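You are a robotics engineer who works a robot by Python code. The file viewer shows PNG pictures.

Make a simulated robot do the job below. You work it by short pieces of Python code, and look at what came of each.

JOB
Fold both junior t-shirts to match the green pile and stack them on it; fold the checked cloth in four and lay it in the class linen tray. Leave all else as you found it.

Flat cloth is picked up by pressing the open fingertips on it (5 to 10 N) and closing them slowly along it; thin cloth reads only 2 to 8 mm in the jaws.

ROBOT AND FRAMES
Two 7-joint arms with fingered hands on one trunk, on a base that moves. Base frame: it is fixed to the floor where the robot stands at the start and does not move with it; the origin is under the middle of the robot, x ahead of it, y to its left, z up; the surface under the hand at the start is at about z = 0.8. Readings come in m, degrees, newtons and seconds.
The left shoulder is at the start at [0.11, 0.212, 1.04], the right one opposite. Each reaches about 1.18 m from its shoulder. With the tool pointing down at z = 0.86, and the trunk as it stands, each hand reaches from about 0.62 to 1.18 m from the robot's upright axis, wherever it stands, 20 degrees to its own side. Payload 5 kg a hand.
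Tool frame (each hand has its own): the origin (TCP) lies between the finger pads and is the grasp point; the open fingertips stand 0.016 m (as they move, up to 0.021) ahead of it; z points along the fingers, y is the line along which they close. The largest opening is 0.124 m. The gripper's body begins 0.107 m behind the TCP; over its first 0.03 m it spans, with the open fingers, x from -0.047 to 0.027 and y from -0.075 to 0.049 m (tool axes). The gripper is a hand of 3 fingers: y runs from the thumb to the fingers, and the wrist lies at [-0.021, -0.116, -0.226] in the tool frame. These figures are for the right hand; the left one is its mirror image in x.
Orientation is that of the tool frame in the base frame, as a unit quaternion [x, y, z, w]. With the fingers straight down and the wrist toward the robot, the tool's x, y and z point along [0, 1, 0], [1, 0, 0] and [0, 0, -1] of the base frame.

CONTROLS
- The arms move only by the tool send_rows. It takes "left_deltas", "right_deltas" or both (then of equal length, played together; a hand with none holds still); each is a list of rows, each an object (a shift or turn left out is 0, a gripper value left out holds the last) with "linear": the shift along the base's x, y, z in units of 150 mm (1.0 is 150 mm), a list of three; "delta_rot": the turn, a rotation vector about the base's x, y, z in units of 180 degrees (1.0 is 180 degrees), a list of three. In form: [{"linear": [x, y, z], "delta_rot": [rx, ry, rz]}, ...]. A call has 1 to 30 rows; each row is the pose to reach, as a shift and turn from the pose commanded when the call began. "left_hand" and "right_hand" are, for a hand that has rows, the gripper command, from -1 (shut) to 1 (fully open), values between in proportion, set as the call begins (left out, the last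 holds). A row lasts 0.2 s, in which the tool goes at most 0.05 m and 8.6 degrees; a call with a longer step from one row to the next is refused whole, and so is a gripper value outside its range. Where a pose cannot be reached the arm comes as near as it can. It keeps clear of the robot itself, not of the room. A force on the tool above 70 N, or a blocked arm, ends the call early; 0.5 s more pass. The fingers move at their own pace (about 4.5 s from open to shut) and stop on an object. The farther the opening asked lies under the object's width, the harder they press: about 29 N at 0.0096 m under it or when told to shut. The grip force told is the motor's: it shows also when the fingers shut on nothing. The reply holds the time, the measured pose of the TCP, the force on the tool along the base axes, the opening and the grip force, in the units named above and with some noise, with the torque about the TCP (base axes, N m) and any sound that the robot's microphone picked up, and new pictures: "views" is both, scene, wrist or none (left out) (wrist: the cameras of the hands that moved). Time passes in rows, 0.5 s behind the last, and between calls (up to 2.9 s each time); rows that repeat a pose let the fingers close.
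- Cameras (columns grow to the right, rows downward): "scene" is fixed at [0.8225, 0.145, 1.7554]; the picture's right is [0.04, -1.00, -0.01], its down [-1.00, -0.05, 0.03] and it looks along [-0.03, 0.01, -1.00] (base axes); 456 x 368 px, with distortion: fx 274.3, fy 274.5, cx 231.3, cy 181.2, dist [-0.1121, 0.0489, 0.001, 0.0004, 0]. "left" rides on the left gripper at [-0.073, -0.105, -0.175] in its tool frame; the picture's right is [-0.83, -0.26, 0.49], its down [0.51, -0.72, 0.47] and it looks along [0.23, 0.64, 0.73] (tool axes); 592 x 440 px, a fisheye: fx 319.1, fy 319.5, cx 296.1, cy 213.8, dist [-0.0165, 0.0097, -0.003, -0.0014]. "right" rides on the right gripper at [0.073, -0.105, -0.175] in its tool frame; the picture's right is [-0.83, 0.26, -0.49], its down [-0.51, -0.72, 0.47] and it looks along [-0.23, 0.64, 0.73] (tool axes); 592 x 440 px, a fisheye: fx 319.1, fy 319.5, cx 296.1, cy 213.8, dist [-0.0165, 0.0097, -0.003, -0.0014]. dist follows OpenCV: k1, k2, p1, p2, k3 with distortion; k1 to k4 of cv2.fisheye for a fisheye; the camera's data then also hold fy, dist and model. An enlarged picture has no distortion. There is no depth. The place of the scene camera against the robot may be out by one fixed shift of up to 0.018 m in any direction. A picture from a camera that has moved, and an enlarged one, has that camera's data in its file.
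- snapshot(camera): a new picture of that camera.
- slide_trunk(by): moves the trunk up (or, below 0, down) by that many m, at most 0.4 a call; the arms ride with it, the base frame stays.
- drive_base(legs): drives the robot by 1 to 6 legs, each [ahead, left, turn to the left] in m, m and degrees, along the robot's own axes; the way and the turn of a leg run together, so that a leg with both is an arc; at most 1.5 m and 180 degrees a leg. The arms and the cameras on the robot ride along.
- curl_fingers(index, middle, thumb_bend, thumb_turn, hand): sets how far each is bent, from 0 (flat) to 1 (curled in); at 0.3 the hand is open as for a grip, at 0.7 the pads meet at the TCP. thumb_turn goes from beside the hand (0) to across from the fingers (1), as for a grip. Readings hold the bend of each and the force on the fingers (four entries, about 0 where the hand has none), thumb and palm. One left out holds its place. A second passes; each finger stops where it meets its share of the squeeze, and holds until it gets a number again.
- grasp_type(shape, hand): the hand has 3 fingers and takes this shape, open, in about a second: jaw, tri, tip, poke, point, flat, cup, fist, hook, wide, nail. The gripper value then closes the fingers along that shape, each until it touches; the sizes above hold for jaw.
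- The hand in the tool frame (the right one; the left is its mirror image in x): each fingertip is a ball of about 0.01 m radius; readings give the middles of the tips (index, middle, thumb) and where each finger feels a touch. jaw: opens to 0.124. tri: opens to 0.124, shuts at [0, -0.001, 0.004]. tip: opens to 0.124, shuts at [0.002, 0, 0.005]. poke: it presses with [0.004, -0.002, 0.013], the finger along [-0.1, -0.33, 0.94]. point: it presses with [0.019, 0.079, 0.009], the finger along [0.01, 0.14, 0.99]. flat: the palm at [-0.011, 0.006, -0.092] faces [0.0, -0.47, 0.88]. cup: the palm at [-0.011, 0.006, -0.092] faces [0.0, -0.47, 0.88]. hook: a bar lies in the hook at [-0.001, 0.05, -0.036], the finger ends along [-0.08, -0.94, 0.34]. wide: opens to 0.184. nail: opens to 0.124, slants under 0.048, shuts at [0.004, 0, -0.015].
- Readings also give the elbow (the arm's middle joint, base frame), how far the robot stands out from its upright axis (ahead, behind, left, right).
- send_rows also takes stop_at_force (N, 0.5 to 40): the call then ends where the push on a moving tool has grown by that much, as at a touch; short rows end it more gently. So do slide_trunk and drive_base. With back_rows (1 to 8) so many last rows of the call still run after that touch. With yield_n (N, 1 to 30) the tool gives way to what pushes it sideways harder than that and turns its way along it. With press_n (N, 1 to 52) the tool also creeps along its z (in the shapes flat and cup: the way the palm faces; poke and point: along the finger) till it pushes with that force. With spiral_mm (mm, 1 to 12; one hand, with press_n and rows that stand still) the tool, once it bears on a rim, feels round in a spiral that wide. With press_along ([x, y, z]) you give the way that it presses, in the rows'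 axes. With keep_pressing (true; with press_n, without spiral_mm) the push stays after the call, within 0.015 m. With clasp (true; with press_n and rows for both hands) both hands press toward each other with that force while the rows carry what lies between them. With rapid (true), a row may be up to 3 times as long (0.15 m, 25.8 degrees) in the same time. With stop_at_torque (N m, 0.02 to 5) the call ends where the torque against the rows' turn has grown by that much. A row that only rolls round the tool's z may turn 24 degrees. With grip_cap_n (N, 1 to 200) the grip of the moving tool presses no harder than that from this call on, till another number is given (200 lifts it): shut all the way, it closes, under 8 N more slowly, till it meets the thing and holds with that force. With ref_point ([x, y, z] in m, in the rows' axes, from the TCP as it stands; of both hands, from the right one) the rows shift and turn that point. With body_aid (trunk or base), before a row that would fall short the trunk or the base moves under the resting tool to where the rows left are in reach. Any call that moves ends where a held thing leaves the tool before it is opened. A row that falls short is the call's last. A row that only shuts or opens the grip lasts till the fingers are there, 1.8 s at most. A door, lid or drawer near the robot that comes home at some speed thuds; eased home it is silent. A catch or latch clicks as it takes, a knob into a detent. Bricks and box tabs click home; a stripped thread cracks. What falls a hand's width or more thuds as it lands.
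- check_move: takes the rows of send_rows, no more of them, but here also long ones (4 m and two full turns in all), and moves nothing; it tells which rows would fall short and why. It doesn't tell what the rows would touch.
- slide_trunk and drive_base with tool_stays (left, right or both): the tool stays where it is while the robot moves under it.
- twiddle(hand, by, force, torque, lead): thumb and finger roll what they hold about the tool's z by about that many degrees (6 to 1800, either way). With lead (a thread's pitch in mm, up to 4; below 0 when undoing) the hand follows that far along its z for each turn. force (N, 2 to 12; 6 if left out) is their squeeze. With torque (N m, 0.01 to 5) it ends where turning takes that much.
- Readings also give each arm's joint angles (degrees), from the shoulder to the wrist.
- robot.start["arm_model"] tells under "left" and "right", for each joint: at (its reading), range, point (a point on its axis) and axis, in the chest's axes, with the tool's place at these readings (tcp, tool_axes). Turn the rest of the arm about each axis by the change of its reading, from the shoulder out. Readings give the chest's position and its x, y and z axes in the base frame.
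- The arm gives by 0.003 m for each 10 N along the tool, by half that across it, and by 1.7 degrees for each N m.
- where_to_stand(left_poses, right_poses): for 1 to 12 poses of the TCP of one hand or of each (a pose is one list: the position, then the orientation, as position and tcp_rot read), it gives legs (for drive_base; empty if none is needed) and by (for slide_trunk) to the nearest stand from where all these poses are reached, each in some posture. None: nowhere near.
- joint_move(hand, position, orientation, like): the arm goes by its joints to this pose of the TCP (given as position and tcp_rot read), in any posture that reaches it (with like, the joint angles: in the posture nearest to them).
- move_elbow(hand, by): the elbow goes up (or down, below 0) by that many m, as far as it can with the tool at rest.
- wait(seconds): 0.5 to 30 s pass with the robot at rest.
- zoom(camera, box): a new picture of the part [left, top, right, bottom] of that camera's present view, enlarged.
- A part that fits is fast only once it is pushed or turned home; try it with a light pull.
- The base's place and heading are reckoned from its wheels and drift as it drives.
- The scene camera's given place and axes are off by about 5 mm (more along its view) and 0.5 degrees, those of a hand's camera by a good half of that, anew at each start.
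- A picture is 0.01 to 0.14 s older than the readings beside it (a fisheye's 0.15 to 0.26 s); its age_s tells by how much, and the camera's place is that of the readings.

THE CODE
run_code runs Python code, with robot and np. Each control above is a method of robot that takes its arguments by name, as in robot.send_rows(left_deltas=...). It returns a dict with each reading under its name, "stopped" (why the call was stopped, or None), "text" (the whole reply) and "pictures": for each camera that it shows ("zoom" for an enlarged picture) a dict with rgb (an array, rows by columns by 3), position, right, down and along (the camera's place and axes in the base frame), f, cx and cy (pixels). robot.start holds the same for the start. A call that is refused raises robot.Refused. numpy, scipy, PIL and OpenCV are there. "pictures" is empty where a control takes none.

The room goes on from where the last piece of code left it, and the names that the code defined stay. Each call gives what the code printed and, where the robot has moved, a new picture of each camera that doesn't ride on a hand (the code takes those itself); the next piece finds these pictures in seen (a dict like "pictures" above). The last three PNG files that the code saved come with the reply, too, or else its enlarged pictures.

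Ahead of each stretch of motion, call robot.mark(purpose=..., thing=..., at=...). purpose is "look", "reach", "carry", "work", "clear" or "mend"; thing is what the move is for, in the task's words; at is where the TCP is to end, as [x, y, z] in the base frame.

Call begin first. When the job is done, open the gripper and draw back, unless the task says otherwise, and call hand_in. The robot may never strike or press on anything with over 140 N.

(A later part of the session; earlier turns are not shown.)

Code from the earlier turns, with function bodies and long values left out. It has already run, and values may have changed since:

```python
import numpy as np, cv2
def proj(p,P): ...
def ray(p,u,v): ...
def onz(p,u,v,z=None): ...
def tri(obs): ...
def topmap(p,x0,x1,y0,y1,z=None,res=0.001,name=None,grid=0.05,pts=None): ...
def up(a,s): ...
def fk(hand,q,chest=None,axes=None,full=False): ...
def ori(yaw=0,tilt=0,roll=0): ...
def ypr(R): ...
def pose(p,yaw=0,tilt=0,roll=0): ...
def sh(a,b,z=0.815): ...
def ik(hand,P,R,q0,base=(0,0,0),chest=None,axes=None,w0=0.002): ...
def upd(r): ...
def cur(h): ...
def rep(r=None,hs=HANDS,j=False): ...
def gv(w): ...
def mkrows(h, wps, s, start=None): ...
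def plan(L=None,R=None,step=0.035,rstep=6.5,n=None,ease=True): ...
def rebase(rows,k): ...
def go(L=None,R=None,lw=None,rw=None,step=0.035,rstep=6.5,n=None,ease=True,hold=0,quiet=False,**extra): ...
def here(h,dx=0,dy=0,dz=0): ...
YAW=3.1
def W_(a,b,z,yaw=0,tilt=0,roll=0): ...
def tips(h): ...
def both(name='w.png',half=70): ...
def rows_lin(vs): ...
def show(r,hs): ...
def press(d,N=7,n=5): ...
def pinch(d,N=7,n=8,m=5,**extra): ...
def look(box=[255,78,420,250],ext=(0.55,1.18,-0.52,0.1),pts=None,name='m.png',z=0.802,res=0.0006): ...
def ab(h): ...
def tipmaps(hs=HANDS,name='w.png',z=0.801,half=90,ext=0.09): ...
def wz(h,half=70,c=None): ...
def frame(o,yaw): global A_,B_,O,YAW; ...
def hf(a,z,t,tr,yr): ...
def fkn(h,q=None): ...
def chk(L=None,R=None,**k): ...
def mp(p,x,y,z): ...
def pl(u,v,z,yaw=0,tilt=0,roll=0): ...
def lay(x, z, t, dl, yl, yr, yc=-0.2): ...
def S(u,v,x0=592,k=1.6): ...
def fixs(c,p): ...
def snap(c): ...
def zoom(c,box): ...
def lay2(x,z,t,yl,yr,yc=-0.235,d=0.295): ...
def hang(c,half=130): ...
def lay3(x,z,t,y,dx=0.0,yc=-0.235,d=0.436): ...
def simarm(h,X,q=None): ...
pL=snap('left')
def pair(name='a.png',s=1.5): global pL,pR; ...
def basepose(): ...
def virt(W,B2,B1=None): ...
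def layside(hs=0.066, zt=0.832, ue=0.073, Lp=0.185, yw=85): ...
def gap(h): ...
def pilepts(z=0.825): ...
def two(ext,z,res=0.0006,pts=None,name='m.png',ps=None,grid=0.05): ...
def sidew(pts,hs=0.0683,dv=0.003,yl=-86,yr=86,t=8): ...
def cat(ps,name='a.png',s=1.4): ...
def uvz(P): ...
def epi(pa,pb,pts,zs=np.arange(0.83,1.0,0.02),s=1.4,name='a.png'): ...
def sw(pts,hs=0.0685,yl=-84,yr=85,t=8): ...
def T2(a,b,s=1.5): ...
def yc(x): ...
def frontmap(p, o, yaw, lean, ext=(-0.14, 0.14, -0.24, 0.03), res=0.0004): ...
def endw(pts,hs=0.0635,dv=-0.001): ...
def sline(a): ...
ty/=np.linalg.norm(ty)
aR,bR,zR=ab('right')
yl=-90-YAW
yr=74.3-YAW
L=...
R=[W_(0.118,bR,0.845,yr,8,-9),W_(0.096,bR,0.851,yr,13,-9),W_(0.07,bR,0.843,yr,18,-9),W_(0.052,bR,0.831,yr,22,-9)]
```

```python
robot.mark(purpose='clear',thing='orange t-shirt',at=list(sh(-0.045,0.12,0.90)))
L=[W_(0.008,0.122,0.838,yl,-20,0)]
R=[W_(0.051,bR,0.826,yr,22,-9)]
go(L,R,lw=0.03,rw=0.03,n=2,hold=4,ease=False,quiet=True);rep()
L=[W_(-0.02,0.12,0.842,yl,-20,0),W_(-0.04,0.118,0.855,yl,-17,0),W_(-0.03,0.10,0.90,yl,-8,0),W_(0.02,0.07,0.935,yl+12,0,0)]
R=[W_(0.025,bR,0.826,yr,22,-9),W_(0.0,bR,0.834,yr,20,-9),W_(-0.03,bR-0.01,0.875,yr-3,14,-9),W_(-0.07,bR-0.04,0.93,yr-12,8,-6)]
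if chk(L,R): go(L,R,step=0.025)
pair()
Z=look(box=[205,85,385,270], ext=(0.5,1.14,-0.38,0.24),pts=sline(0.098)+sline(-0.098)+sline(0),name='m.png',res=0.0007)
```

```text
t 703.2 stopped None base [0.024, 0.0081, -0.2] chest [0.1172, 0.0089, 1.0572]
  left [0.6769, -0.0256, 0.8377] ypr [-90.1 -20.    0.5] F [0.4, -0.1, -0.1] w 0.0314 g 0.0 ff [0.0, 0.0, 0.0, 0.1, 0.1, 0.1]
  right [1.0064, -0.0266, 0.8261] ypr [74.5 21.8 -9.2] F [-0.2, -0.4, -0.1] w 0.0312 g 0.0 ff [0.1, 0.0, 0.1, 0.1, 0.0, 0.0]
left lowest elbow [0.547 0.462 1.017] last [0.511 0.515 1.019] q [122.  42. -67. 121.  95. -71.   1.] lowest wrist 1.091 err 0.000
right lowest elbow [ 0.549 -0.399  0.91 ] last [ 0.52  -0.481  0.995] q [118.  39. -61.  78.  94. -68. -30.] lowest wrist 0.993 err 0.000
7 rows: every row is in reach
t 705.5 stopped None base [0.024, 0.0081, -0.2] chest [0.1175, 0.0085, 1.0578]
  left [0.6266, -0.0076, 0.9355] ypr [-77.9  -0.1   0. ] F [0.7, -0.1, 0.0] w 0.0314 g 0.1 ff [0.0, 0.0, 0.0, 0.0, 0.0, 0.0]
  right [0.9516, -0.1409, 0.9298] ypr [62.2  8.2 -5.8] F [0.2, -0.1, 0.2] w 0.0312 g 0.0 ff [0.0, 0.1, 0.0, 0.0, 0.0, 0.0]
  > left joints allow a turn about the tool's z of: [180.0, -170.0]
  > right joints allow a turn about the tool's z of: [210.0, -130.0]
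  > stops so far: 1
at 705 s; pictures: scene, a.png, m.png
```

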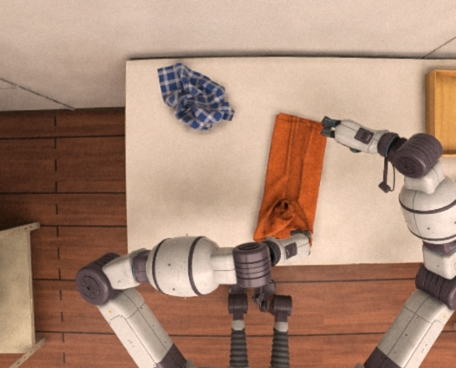

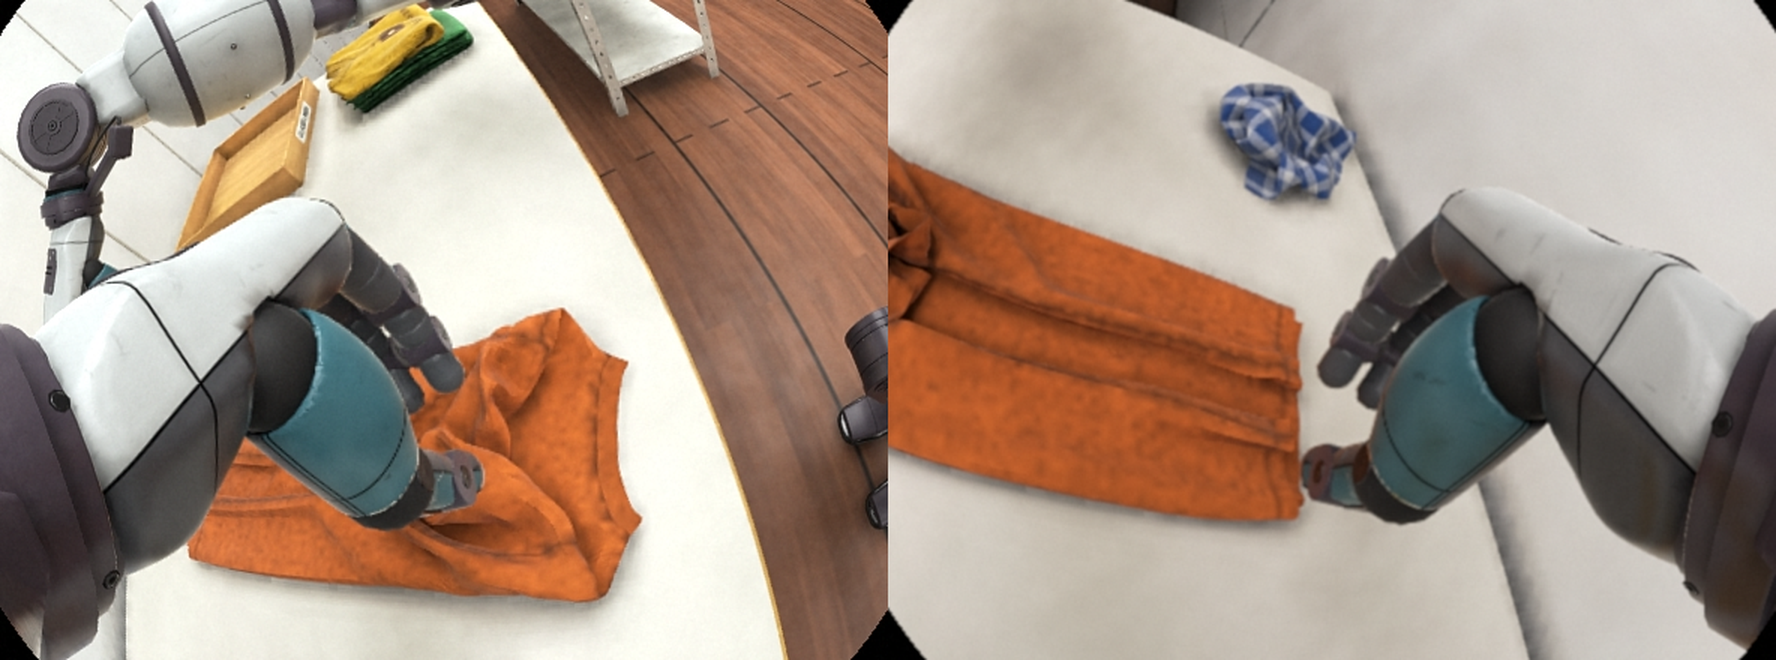

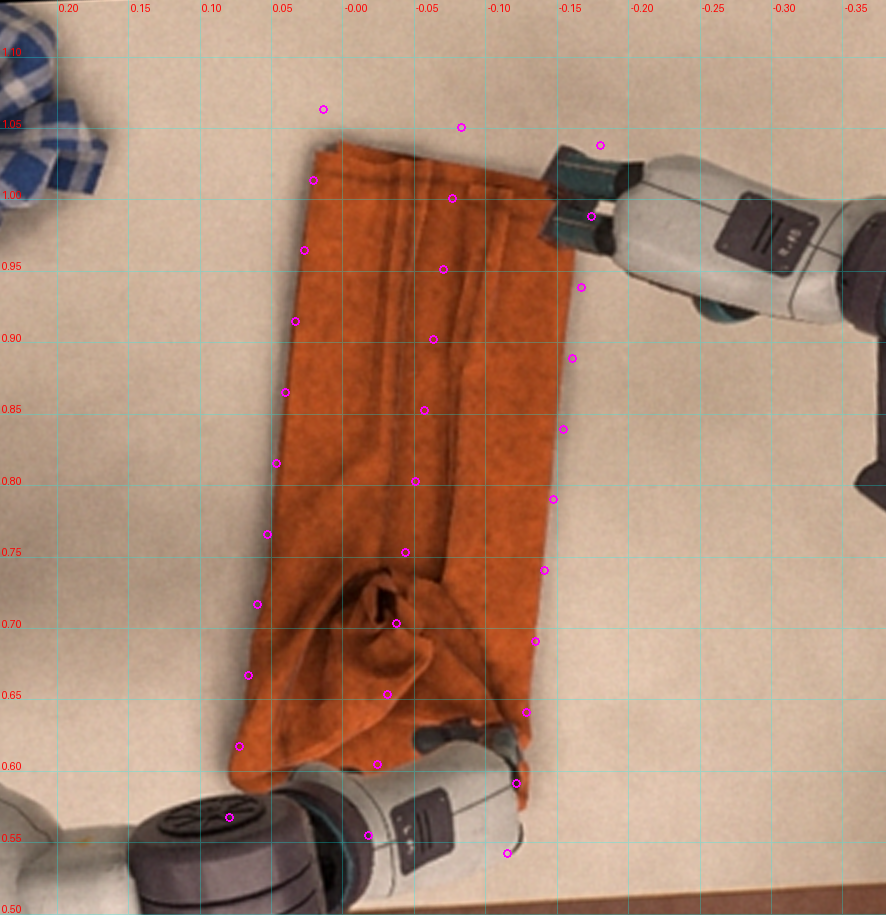

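```python
Lg=W_(0.073,0.034,0.85,-24,-3,0);Rg=W_(-0.073,0.032,0.85,24,-3,0)
def tp(W,w=0.04):
    th=np.radians(W[3]);d=np.array([np.cos(th),np.sin(th),0]);n=np.array([-d[1],d[0],0]);c=np.r_[W[:2],0.805]
    return [c-d*(w/2+0.011),c+d*(w/2+0.011)+0.012*n,c+d*(w/2+0.011)-0.012*n]
topmap(pL,0.5,0.8,-0.2,0.15,z=0.803,res=0.0004,name='w.png',pts=tp(Lg)+tp(Rg))
L=[W_(0.09,0.04,0.92,-45,-2,0),Lg];R=[W_(-0.12,0.25,0.95,50,4,-3),W_(-0.11,0.08,0.92,30,0,0),Rg]
print(chk(L,R))
print(basepose())
```

```text
Traceback (most recent call last):
  File "code196", line 7, in <module>
    print(chk(L,R))
          ~~~^^^^^
  File "code30", line 5, in chk
    out=plan(L,R,**k);kw={};ok=True
  File "code8", line 24, in plan
    assert len(w)==m
           ^^^^^^^^^
AssertionError
at 705 s; pictures: w.png
```

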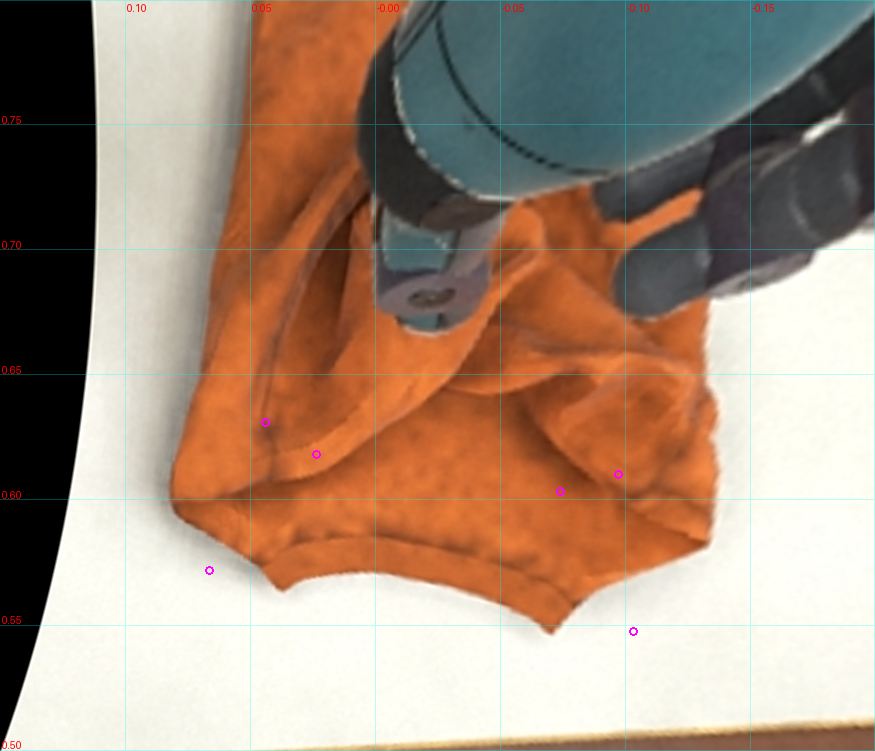

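```python
Lg=W_(0.074,0.036,0.848,-24,-3,0);Rg=W_(-0.077,0.038,0.848,24,-3,0)
L=[W_(0.06,0.055,0.935,-52,-1,0),W_(0.085,0.04,0.90,-32,-2,0),Lg];R=[W_(-0.11,0.25,0.955,50,4,-3),W_(-0.10,0.075,0.92,30,0,0),Rg]
ok=chk(L,R)
if ok:
    robot.mark(purpose='reach',thing='orange t-shirt (shoulders)',at=list(Lg[:3]))
    go(L,R,lw=0.04,rw=0.04)
    pair();tipmaps(z=0.804)
```

```text
left lowest elbow [0.473 0.558 1.009] last [0.473 0.558 1.009] q [121.  49. -76. 137.  64. -80.  57.] lowest wrist 1.079 err 0.000
right lowest elbow [ 0.426 -0.58   0.995] last [ 0.426 -0.58   0.995] q [116.  56. -71. 143.  61. -88.  67.] lowest wrist 1.079 err 0.000
15 rows: every row is in reach
t 709.7 stopped None base [0.024, 0.0081, -0.2] chest [0.117, 0.0086, 1.0579]
  left [0.6004, 0.0508, 0.8475] ypr [-31.4  -3.1  -0.2] F [-0.2, 0.2, -0.2] w 0.0404 g 0.0 ff [0.1, 0.1, 0.1, 0.1, 0.1, 0.1]
  right [0.5818, -0.1001, 0.8487] ypr [16.5 -3.1 -0. ] F [0.1, -0.2, -0.2] w 0.0398 g 0.0 ff [0.0, 0.1, 0.1, 0.0, 0.0, 0.0]
  > left joints allow a turn about the tool's z of: [230.0, -120.0]
  > right joints allow a turn about the tool's z of: [100.0, -240.0]
  > stops so far: 1
at 710 s; pictures: scene, a.png, w.png
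```

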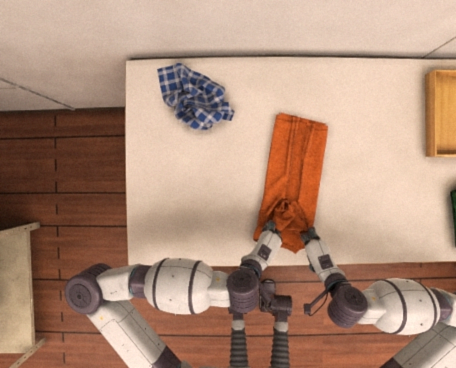

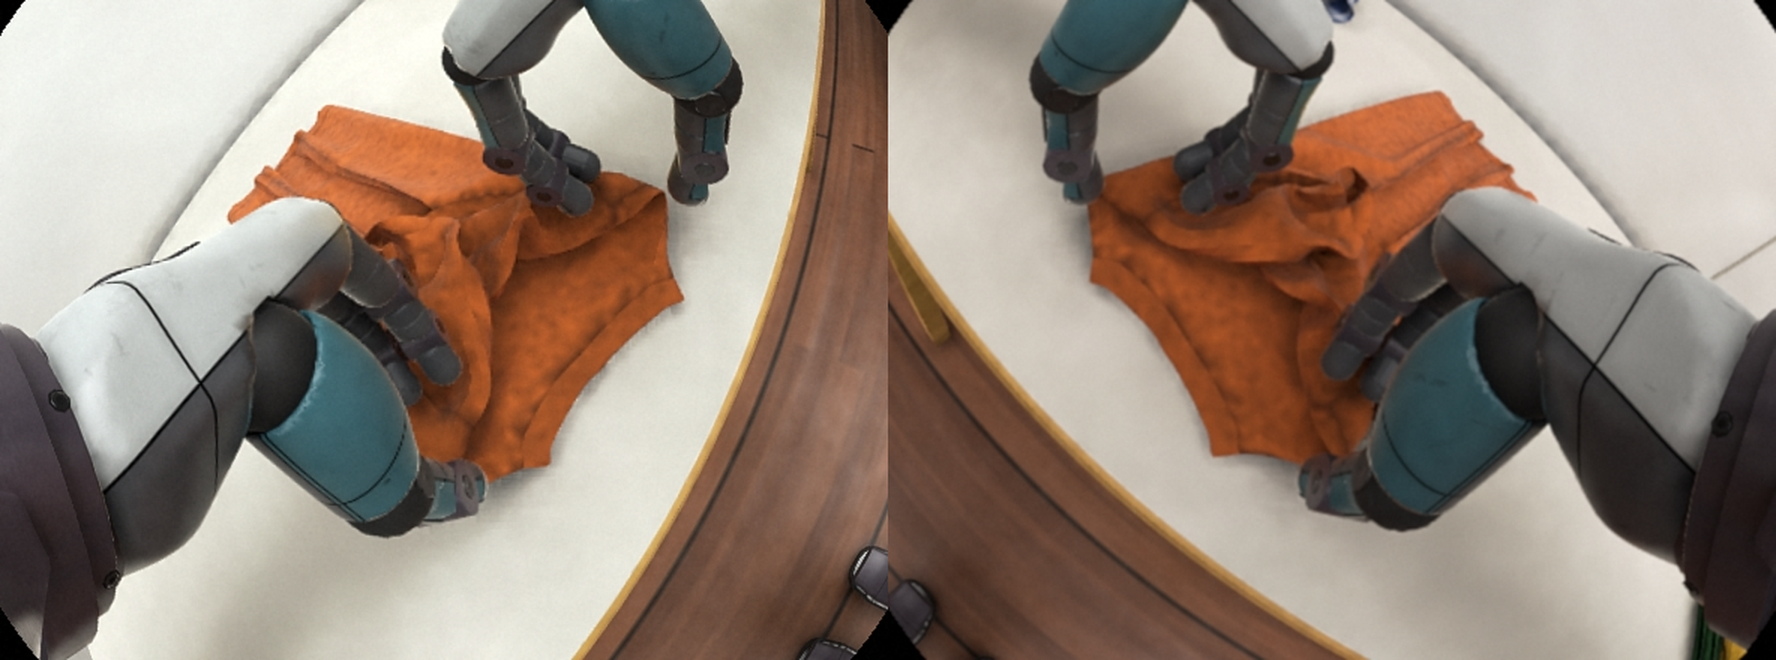

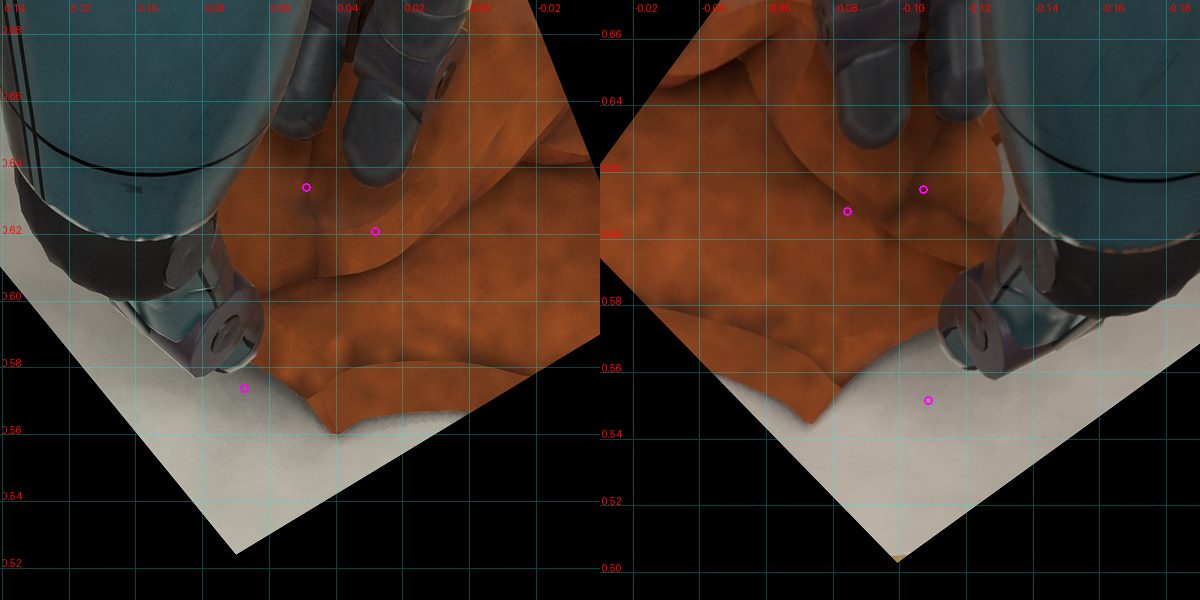

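```python
print(tips('left'),tips('right'))
def dirh(h):
    ty=cur(h)[1].as_matrix()[:,1].copy();ty[2]=0;return ty/np.linalg.norm(ty)
dl,dr=dirh('left'),dirh('right')
L=here('left',*(-0.003*dl+[0,0,-0.028]));R=here('right',*(0.002*dr+[0,0,-0.029]))
L[4]=R[4]=-1
go([L],[R],n=4,quiet=True)
press({'left':[0,0,0],'right':[0,0,0]},6,5)
print(tips('left'),tips('right'))
pair()
```

```text
[[0.62092779 0.02815218 0.84171672]
 [0.63403741 0.04896519 0.84040647]
 [0.5737375  0.06732587 0.84711667]] [[ 0.60822454 -0.08444798  0.84206537]
 [ 0.61507481 -0.10724114  0.84187641]
 [ 0.5515888  -0.10874477  0.84730657]]
t 712.4 stopped None base [0.024, 0.0081, -0.2] chest [0.1165, 0.0088, 1.0579]
  left [0.5979, 0.0526, 0.8161] ypr [-31.4  -0.4  -0.2] F [1.4, 0.6, 6.2] w 0.041 g 0.1 ff [0.0, 0.1, 0.0, 0.0, 0.1, 0.1]
  right [0.5858, -0.0987, 0.8162] ypr [16.5 -0.7 -0.2] F [0.1, -1.1, 5.6] w 0.0405 g 0.0 ff [0.0, 0.1, 0.1, 0.0, 0.0, 0.0]
  > stops so far: 1
[[0.61863999 0.0298275  0.81173811]
 [0.62966712 0.04980365 0.81026985]
 [0.57128356 0.06909537 0.8142005 ]] [[ 0.61148482 -0.08318077  0.81072062]
 [ 0.61768291 -0.1061636   0.81162237]
 [ 0.55567535 -0.1073296   0.81347506]]
at 712 s; pictures: scene, a.png
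```

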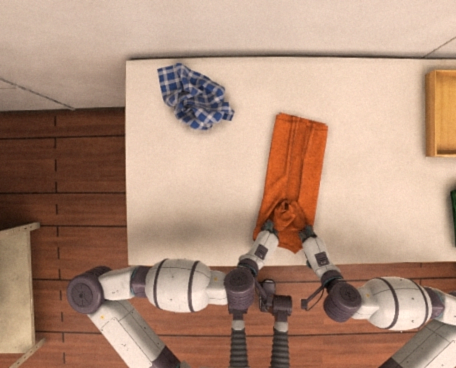

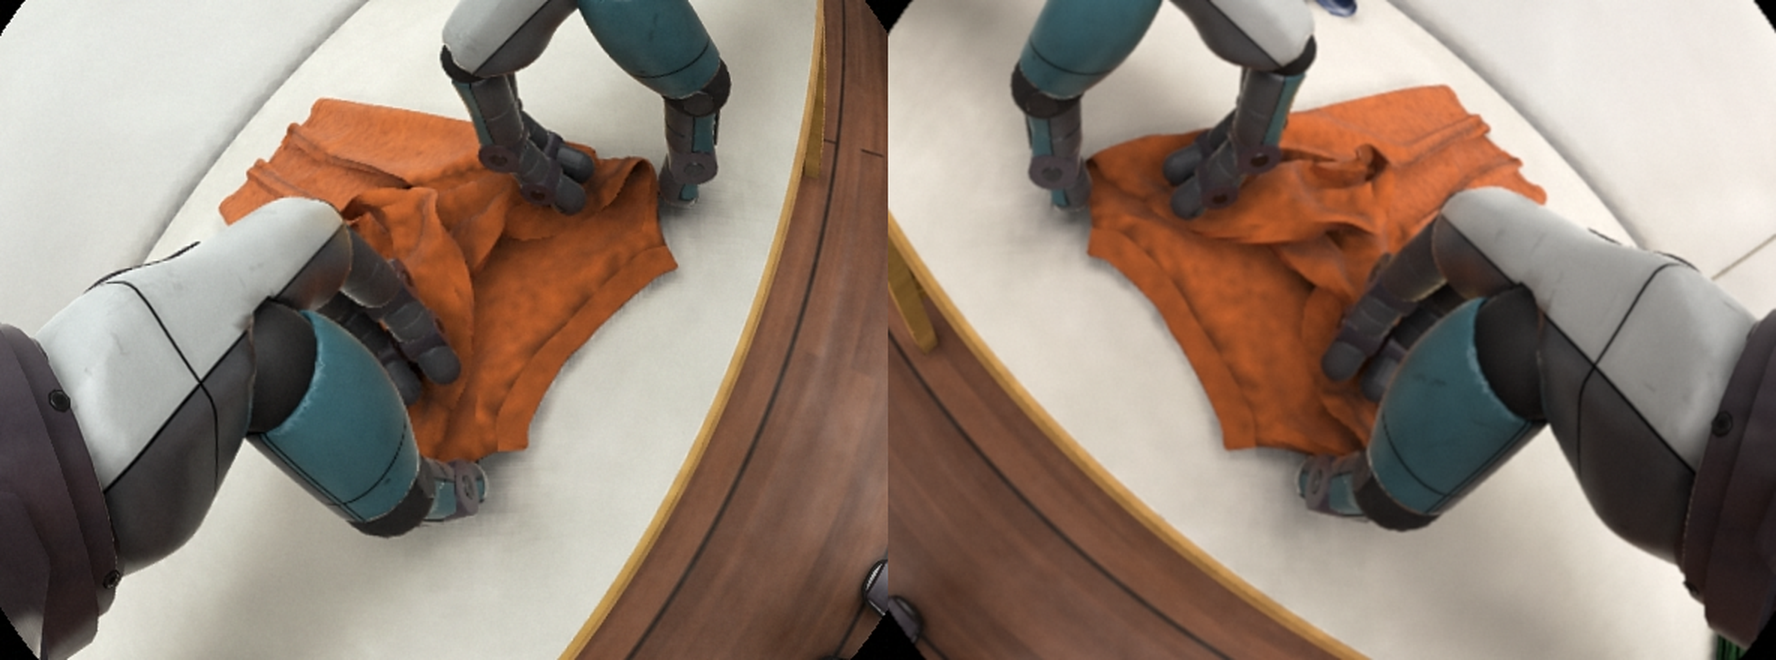

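```python
pinch({'left':0.016*dl,'right':0.016*dr},6,n=8,m=5,grip_cap_n=18)
print(gap('left'),gap('right'));print(ab('left'),ab('right'))
pair()
Z=look(box=[205,85,385,270], ext=(0.5,1.14,-0.38,0.24),pts=sline(0.098)+sline(-0.098)+sline(0),name='m.png',res=0.0007)
```

```text
t 714.5 stopped None base [0.024, 0.0081, -0.2] chest [0.1166, 0.0087, 1.0579]
  left [0.612, 0.0434, 0.8166] ypr [-31.3  -0.6  -0.2] F [1.7, -1.0, 6.6] w 0.0 g 9.8 ff [0.0, 0.0, 0.0, 0.1, 0.0, 0.1]
  right [0.6017, -0.0941, 0.8161] ypr [16.5 -0.7 -0.2] F [2.0, 0.5, 7.0] w 0.0 g 6.9 ff [0.0, 0.0, 0.1, 0.0, 0.1, 0.1]
  > stops so far: 1
[0.0197 0.0194] [0.0189 0.0189]
[0.06831471 0.04849805 0.8166    ] [-0.06935338  0.05623352  0.8161    ]
at 716 s; pictures: scene, a.png, m.png
```

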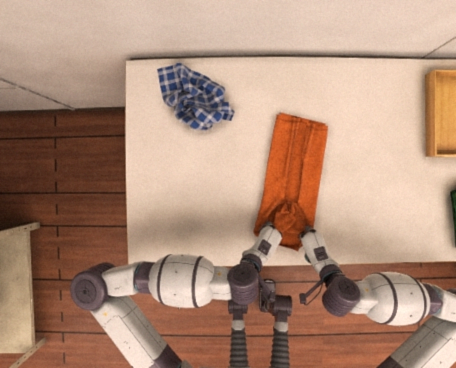

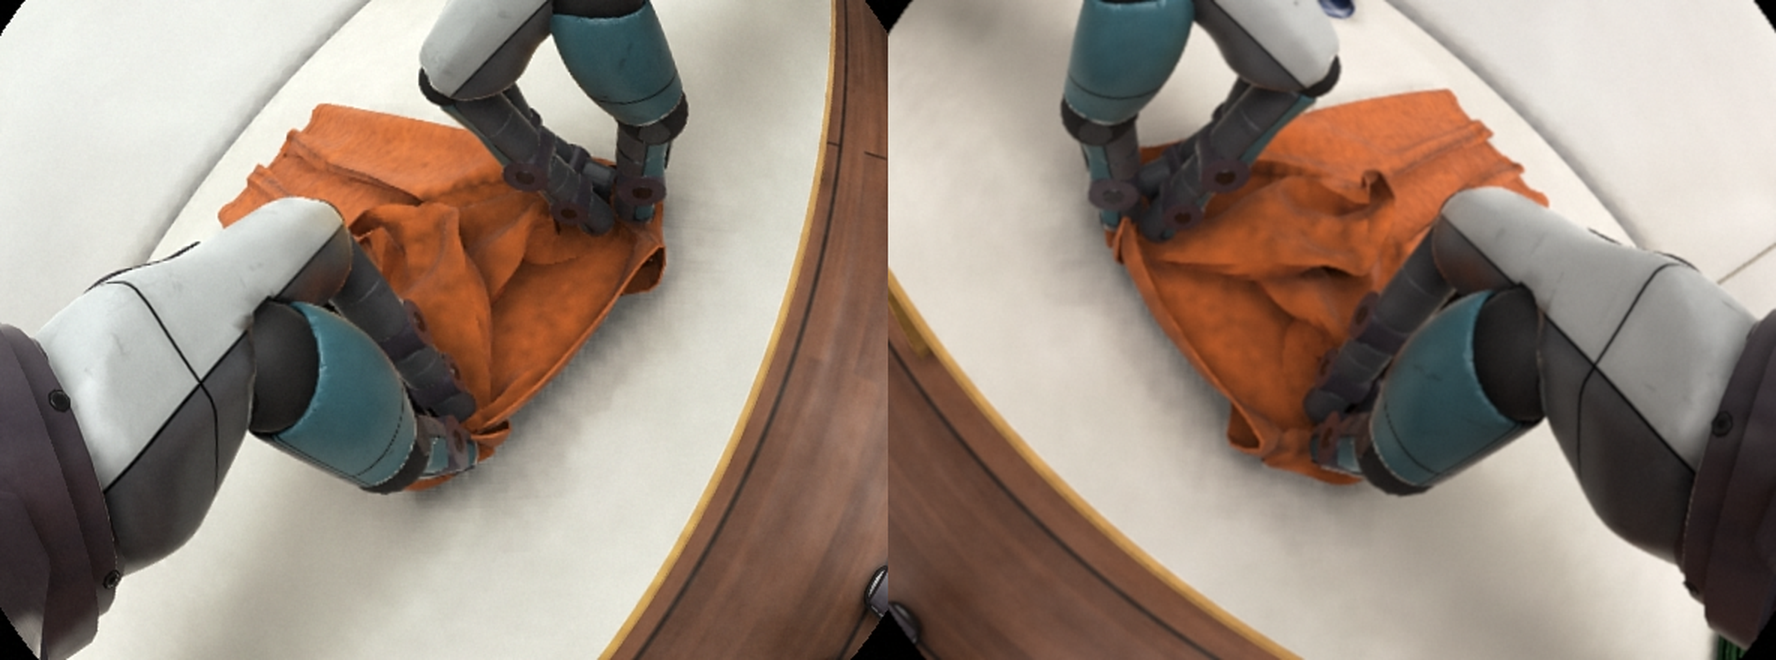

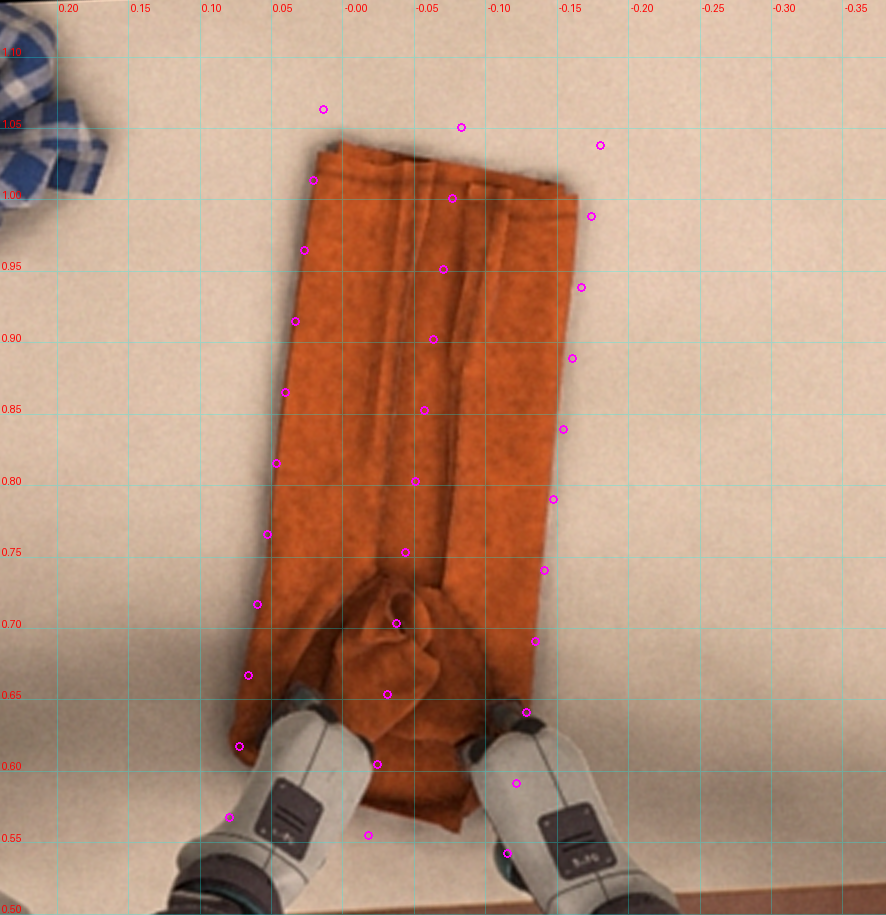

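```python
def half(pts,aL=0.068,aR=-0.0695):
    return [W_(aL,b-0.002,z,-24,t,0) for b,z,t in pts],[W_(aR,b+0.002,z,24,t,0) for b,z,t in pts]
L,R=half([(0.07,0.865,-2),(0.13,0.928,-6),(0.235,0.965,-12),(0.33,0.94,-18),(0.385,0.89,-21),(0.413,0.85,-22)])
if chk(L,R):
    robot.mark(purpose='work',thing='orange t-shirt (fold in half)',at=list(L[-1][:3]))
    go(L,R,step=0.03)
pair()
two((0.72,1.12,-0.25,0.12),0.81,res=0.0005,pts=sline(0.098)+sline(-0.098)+sline(0),name='w.png')
Z=look(box=[205,85,385,270], ext=(0.5,1.14,-0.38,0.24),pts=sline(0.098)+sline(-0.098)+sline(0),name='m.png',res=0.0007)
```

```text
left lowest elbow [0.472 0.554 0.988] last [0.608 0.285 1.044] q [127.  12. -79.  53.  80. -83.   9.] lowest wrist 1.054 err 0.000
right lowest elbow [ 0.426 -0.576  0.977] last [ 0.57  -0.396  1.021] q [124.  28. -73.  66.  75. -87.  19.] lowest wrist 1.054 err 0.000
17 rows: every row is in reach
t 720.1 stopped None base [0.024, 0.0081, -0.2] chest [0.1171, 0.0086, 1.0575]
  left [0.9708, -0.0037, 0.8471] ypr [-31.5 -21.9   0.1] F [0.0, 0.1, 0.2] w 0.0 g 17.6 ff [0.0, 0.1, 0.1, 0.0, 0.1, 0.0]
  right [0.9562, -0.1408, 0.8464] ypr [ 16.5 -22.    0.1] F [0.4, -0.2, -0.3] w 0.0 g 18.4 ff [0.0, 0.0, 0.1, 0.1, 0.0, 0.0]
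  > left joints allow a turn about the tool's z of: [40.0, -30.0]
  > right joints allow a turn about the tool's z of: [30.0, -70.0]
  > stops so far: 1
at 720 s; pictures: scene, a.png, w.png, m.png
```

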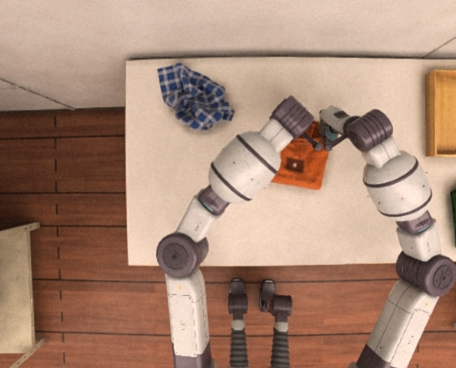

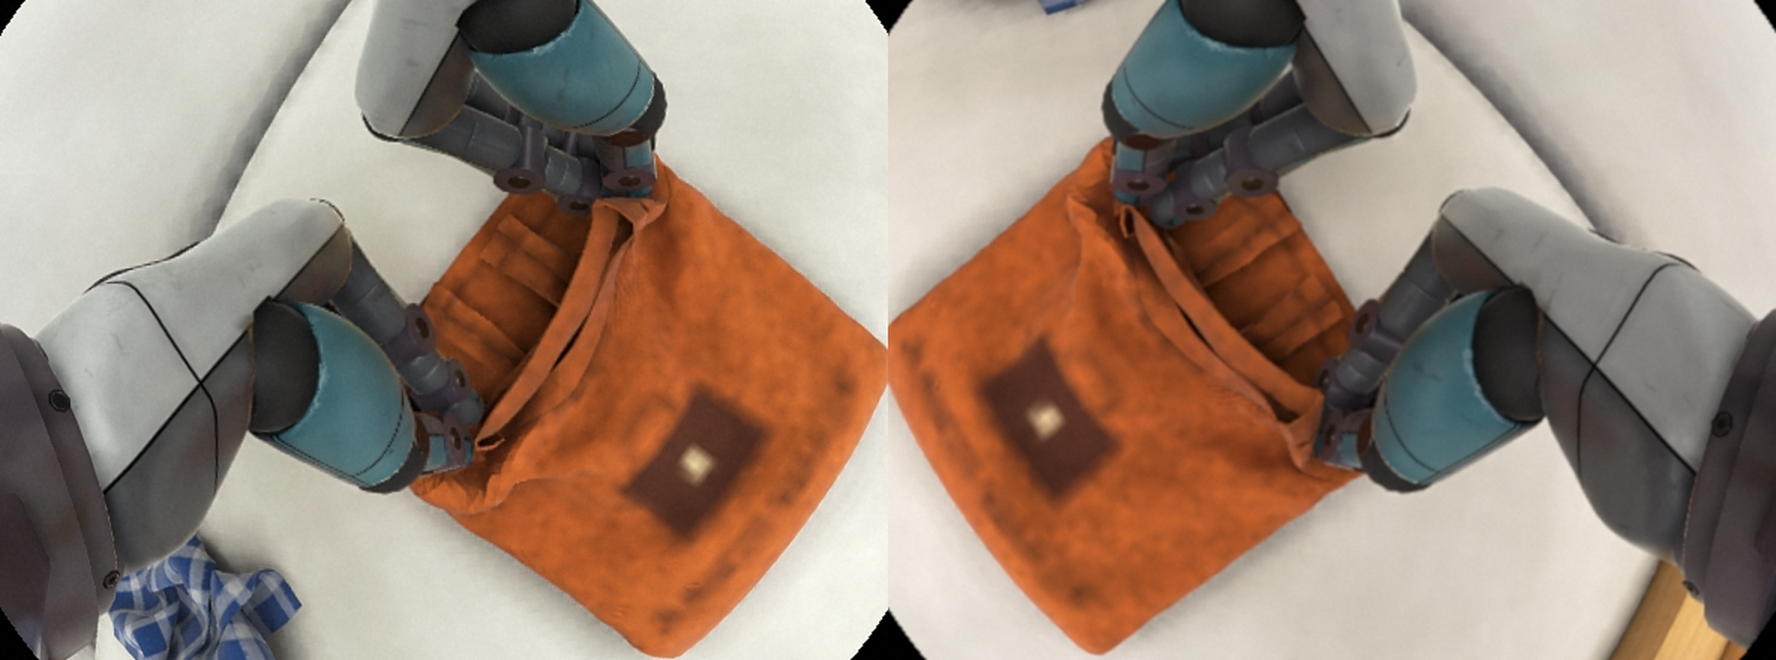

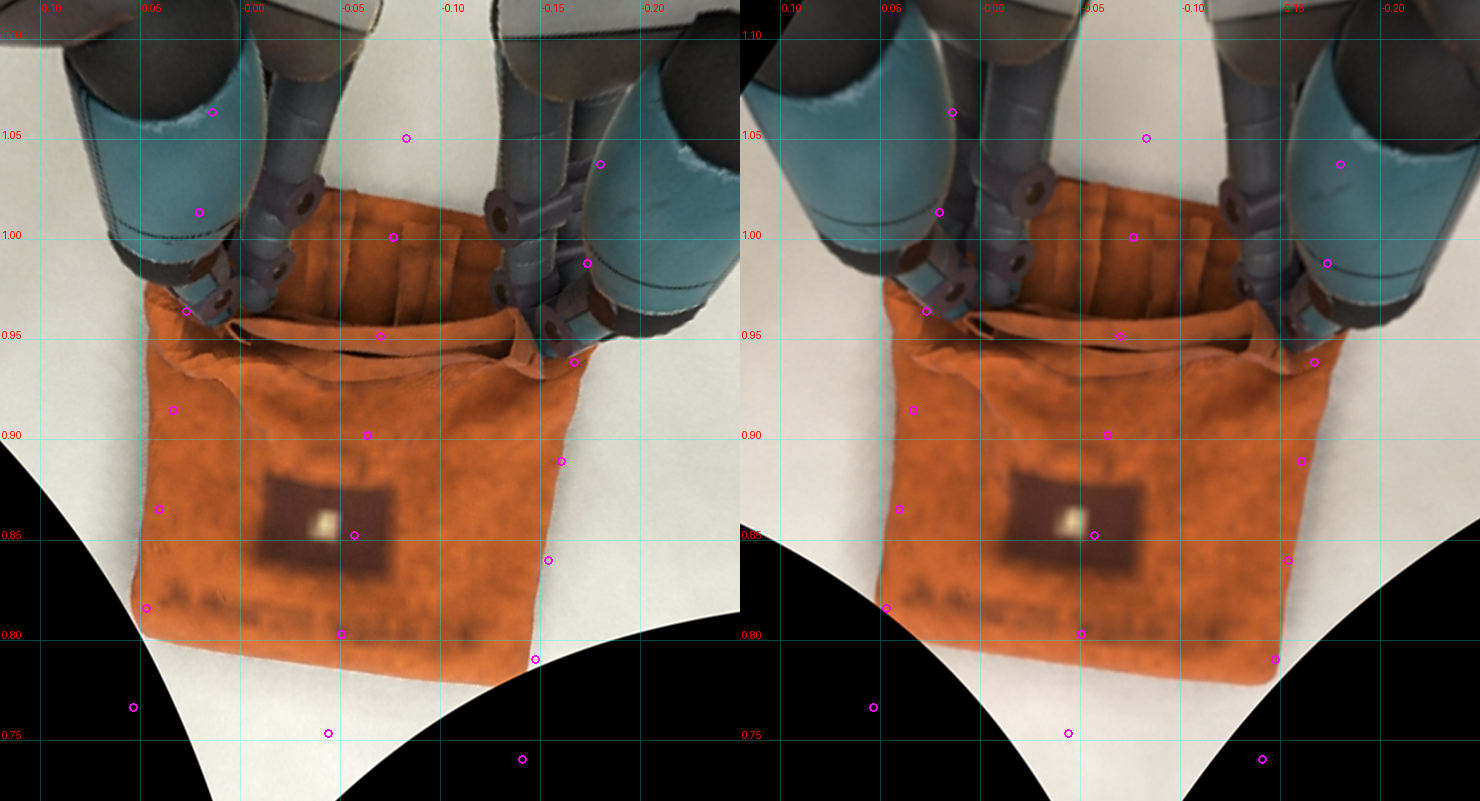

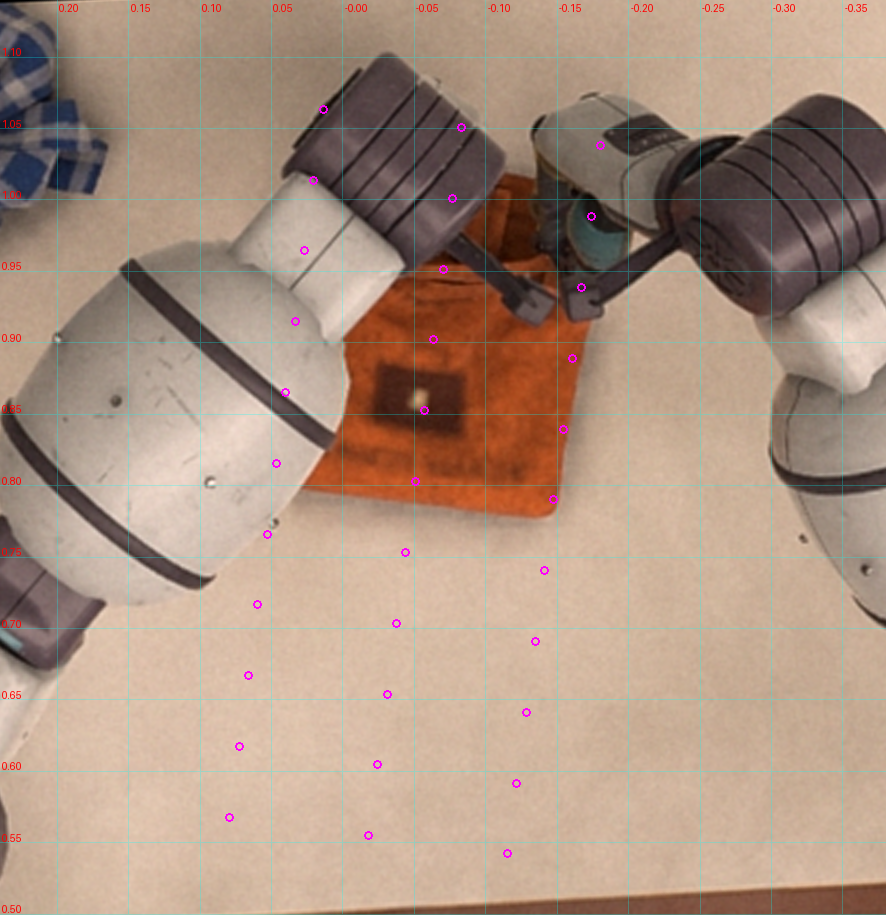

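```python
robot.mark(purpose='clear',thing='orange t-shirt',at=list(sh(0.068,0.49,0.88)))
L,R=half([(0.428,0.84,-21)])
go(L,R,lw=0.035,rw=0.035,n=4,hold=3,ease=False,quiet=True);rep()
L,R=half([(0.455,0.838,-17),(0.485,0.842,-12),(0.50,0.862,-8),(0.485,0.885,-5)])
if chk(L,R): go(L,R,step=0.02)
pair()
two((0.72,1.12,-0.25,0.12),0.815,res=0.0005,pts=sline(0.098)+sline(-0.098)+sline(0),name='w.png')
```

```text
t 721.9 stopped None base [0.024, 0.0081, -0.2] chest [0.1175, 0.0086, 1.0575]
  left [0.9868, -0.0063, 0.8397] ypr [-31.5 -21.2  -0.1] F [-0.2, 0.3, 0.1] w 0.0339 g 0.0 ff [0.0, 0.1, 0.1, 0.0, 0.1, 0.0]
  right [0.9728, -0.1434, 0.84] ypr [ 16.3 -21.1   0. ] F [0.3, -0.3, -0.5] w 0.0342 g 0.1 ff [0.1, 0.1, 0.1, 0.1, 0.0, 0.0]
left lowest elbow [0.612 0.253 1.035] last [0.608 0.294 1.042] q [127.  13. -75.  52.  76. -69.   7.] lowest wrist 1.087 err 0.000
right lowest elbow [ 0.578 -0.38   1.014] last [ 0.566 -0.409  1.022] q [124.  29. -71.  65.  69. -73.  18.] lowest wrist 1.087 err 0.000
4 rows: every row is in reach
t 723.7 stopped None base [0.024, 0.0081, -0.2] chest [0.1172, 0.0086, 1.0575]
  left [1.0421, -0.0128, 0.8853] ypr [-31.4  -5.2   0.4] F [0.2, 0.5, 0.2] w 0.0339 g 0.1 ff [0.0, 0.0, 0.1, 0.1, 0.0, 0.0]
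  right [1.0279, -0.1505, 0.8855] ypr [16.5 -5.1 -0.2] F [0.2, -0.1, -0.5] w 0.0342 g 0.0 ff [0.1, 0.0, 0.0, 0.0, 0.1, 0.1]
  > left joints allow a turn about the tool's z of: [40.0, -60.0]
  > right joints allow a turn about the tool's z of: [80.0, -60.0]
  > stops so far: 1
at 724 s; pictures: scene, a.png, w.png
```

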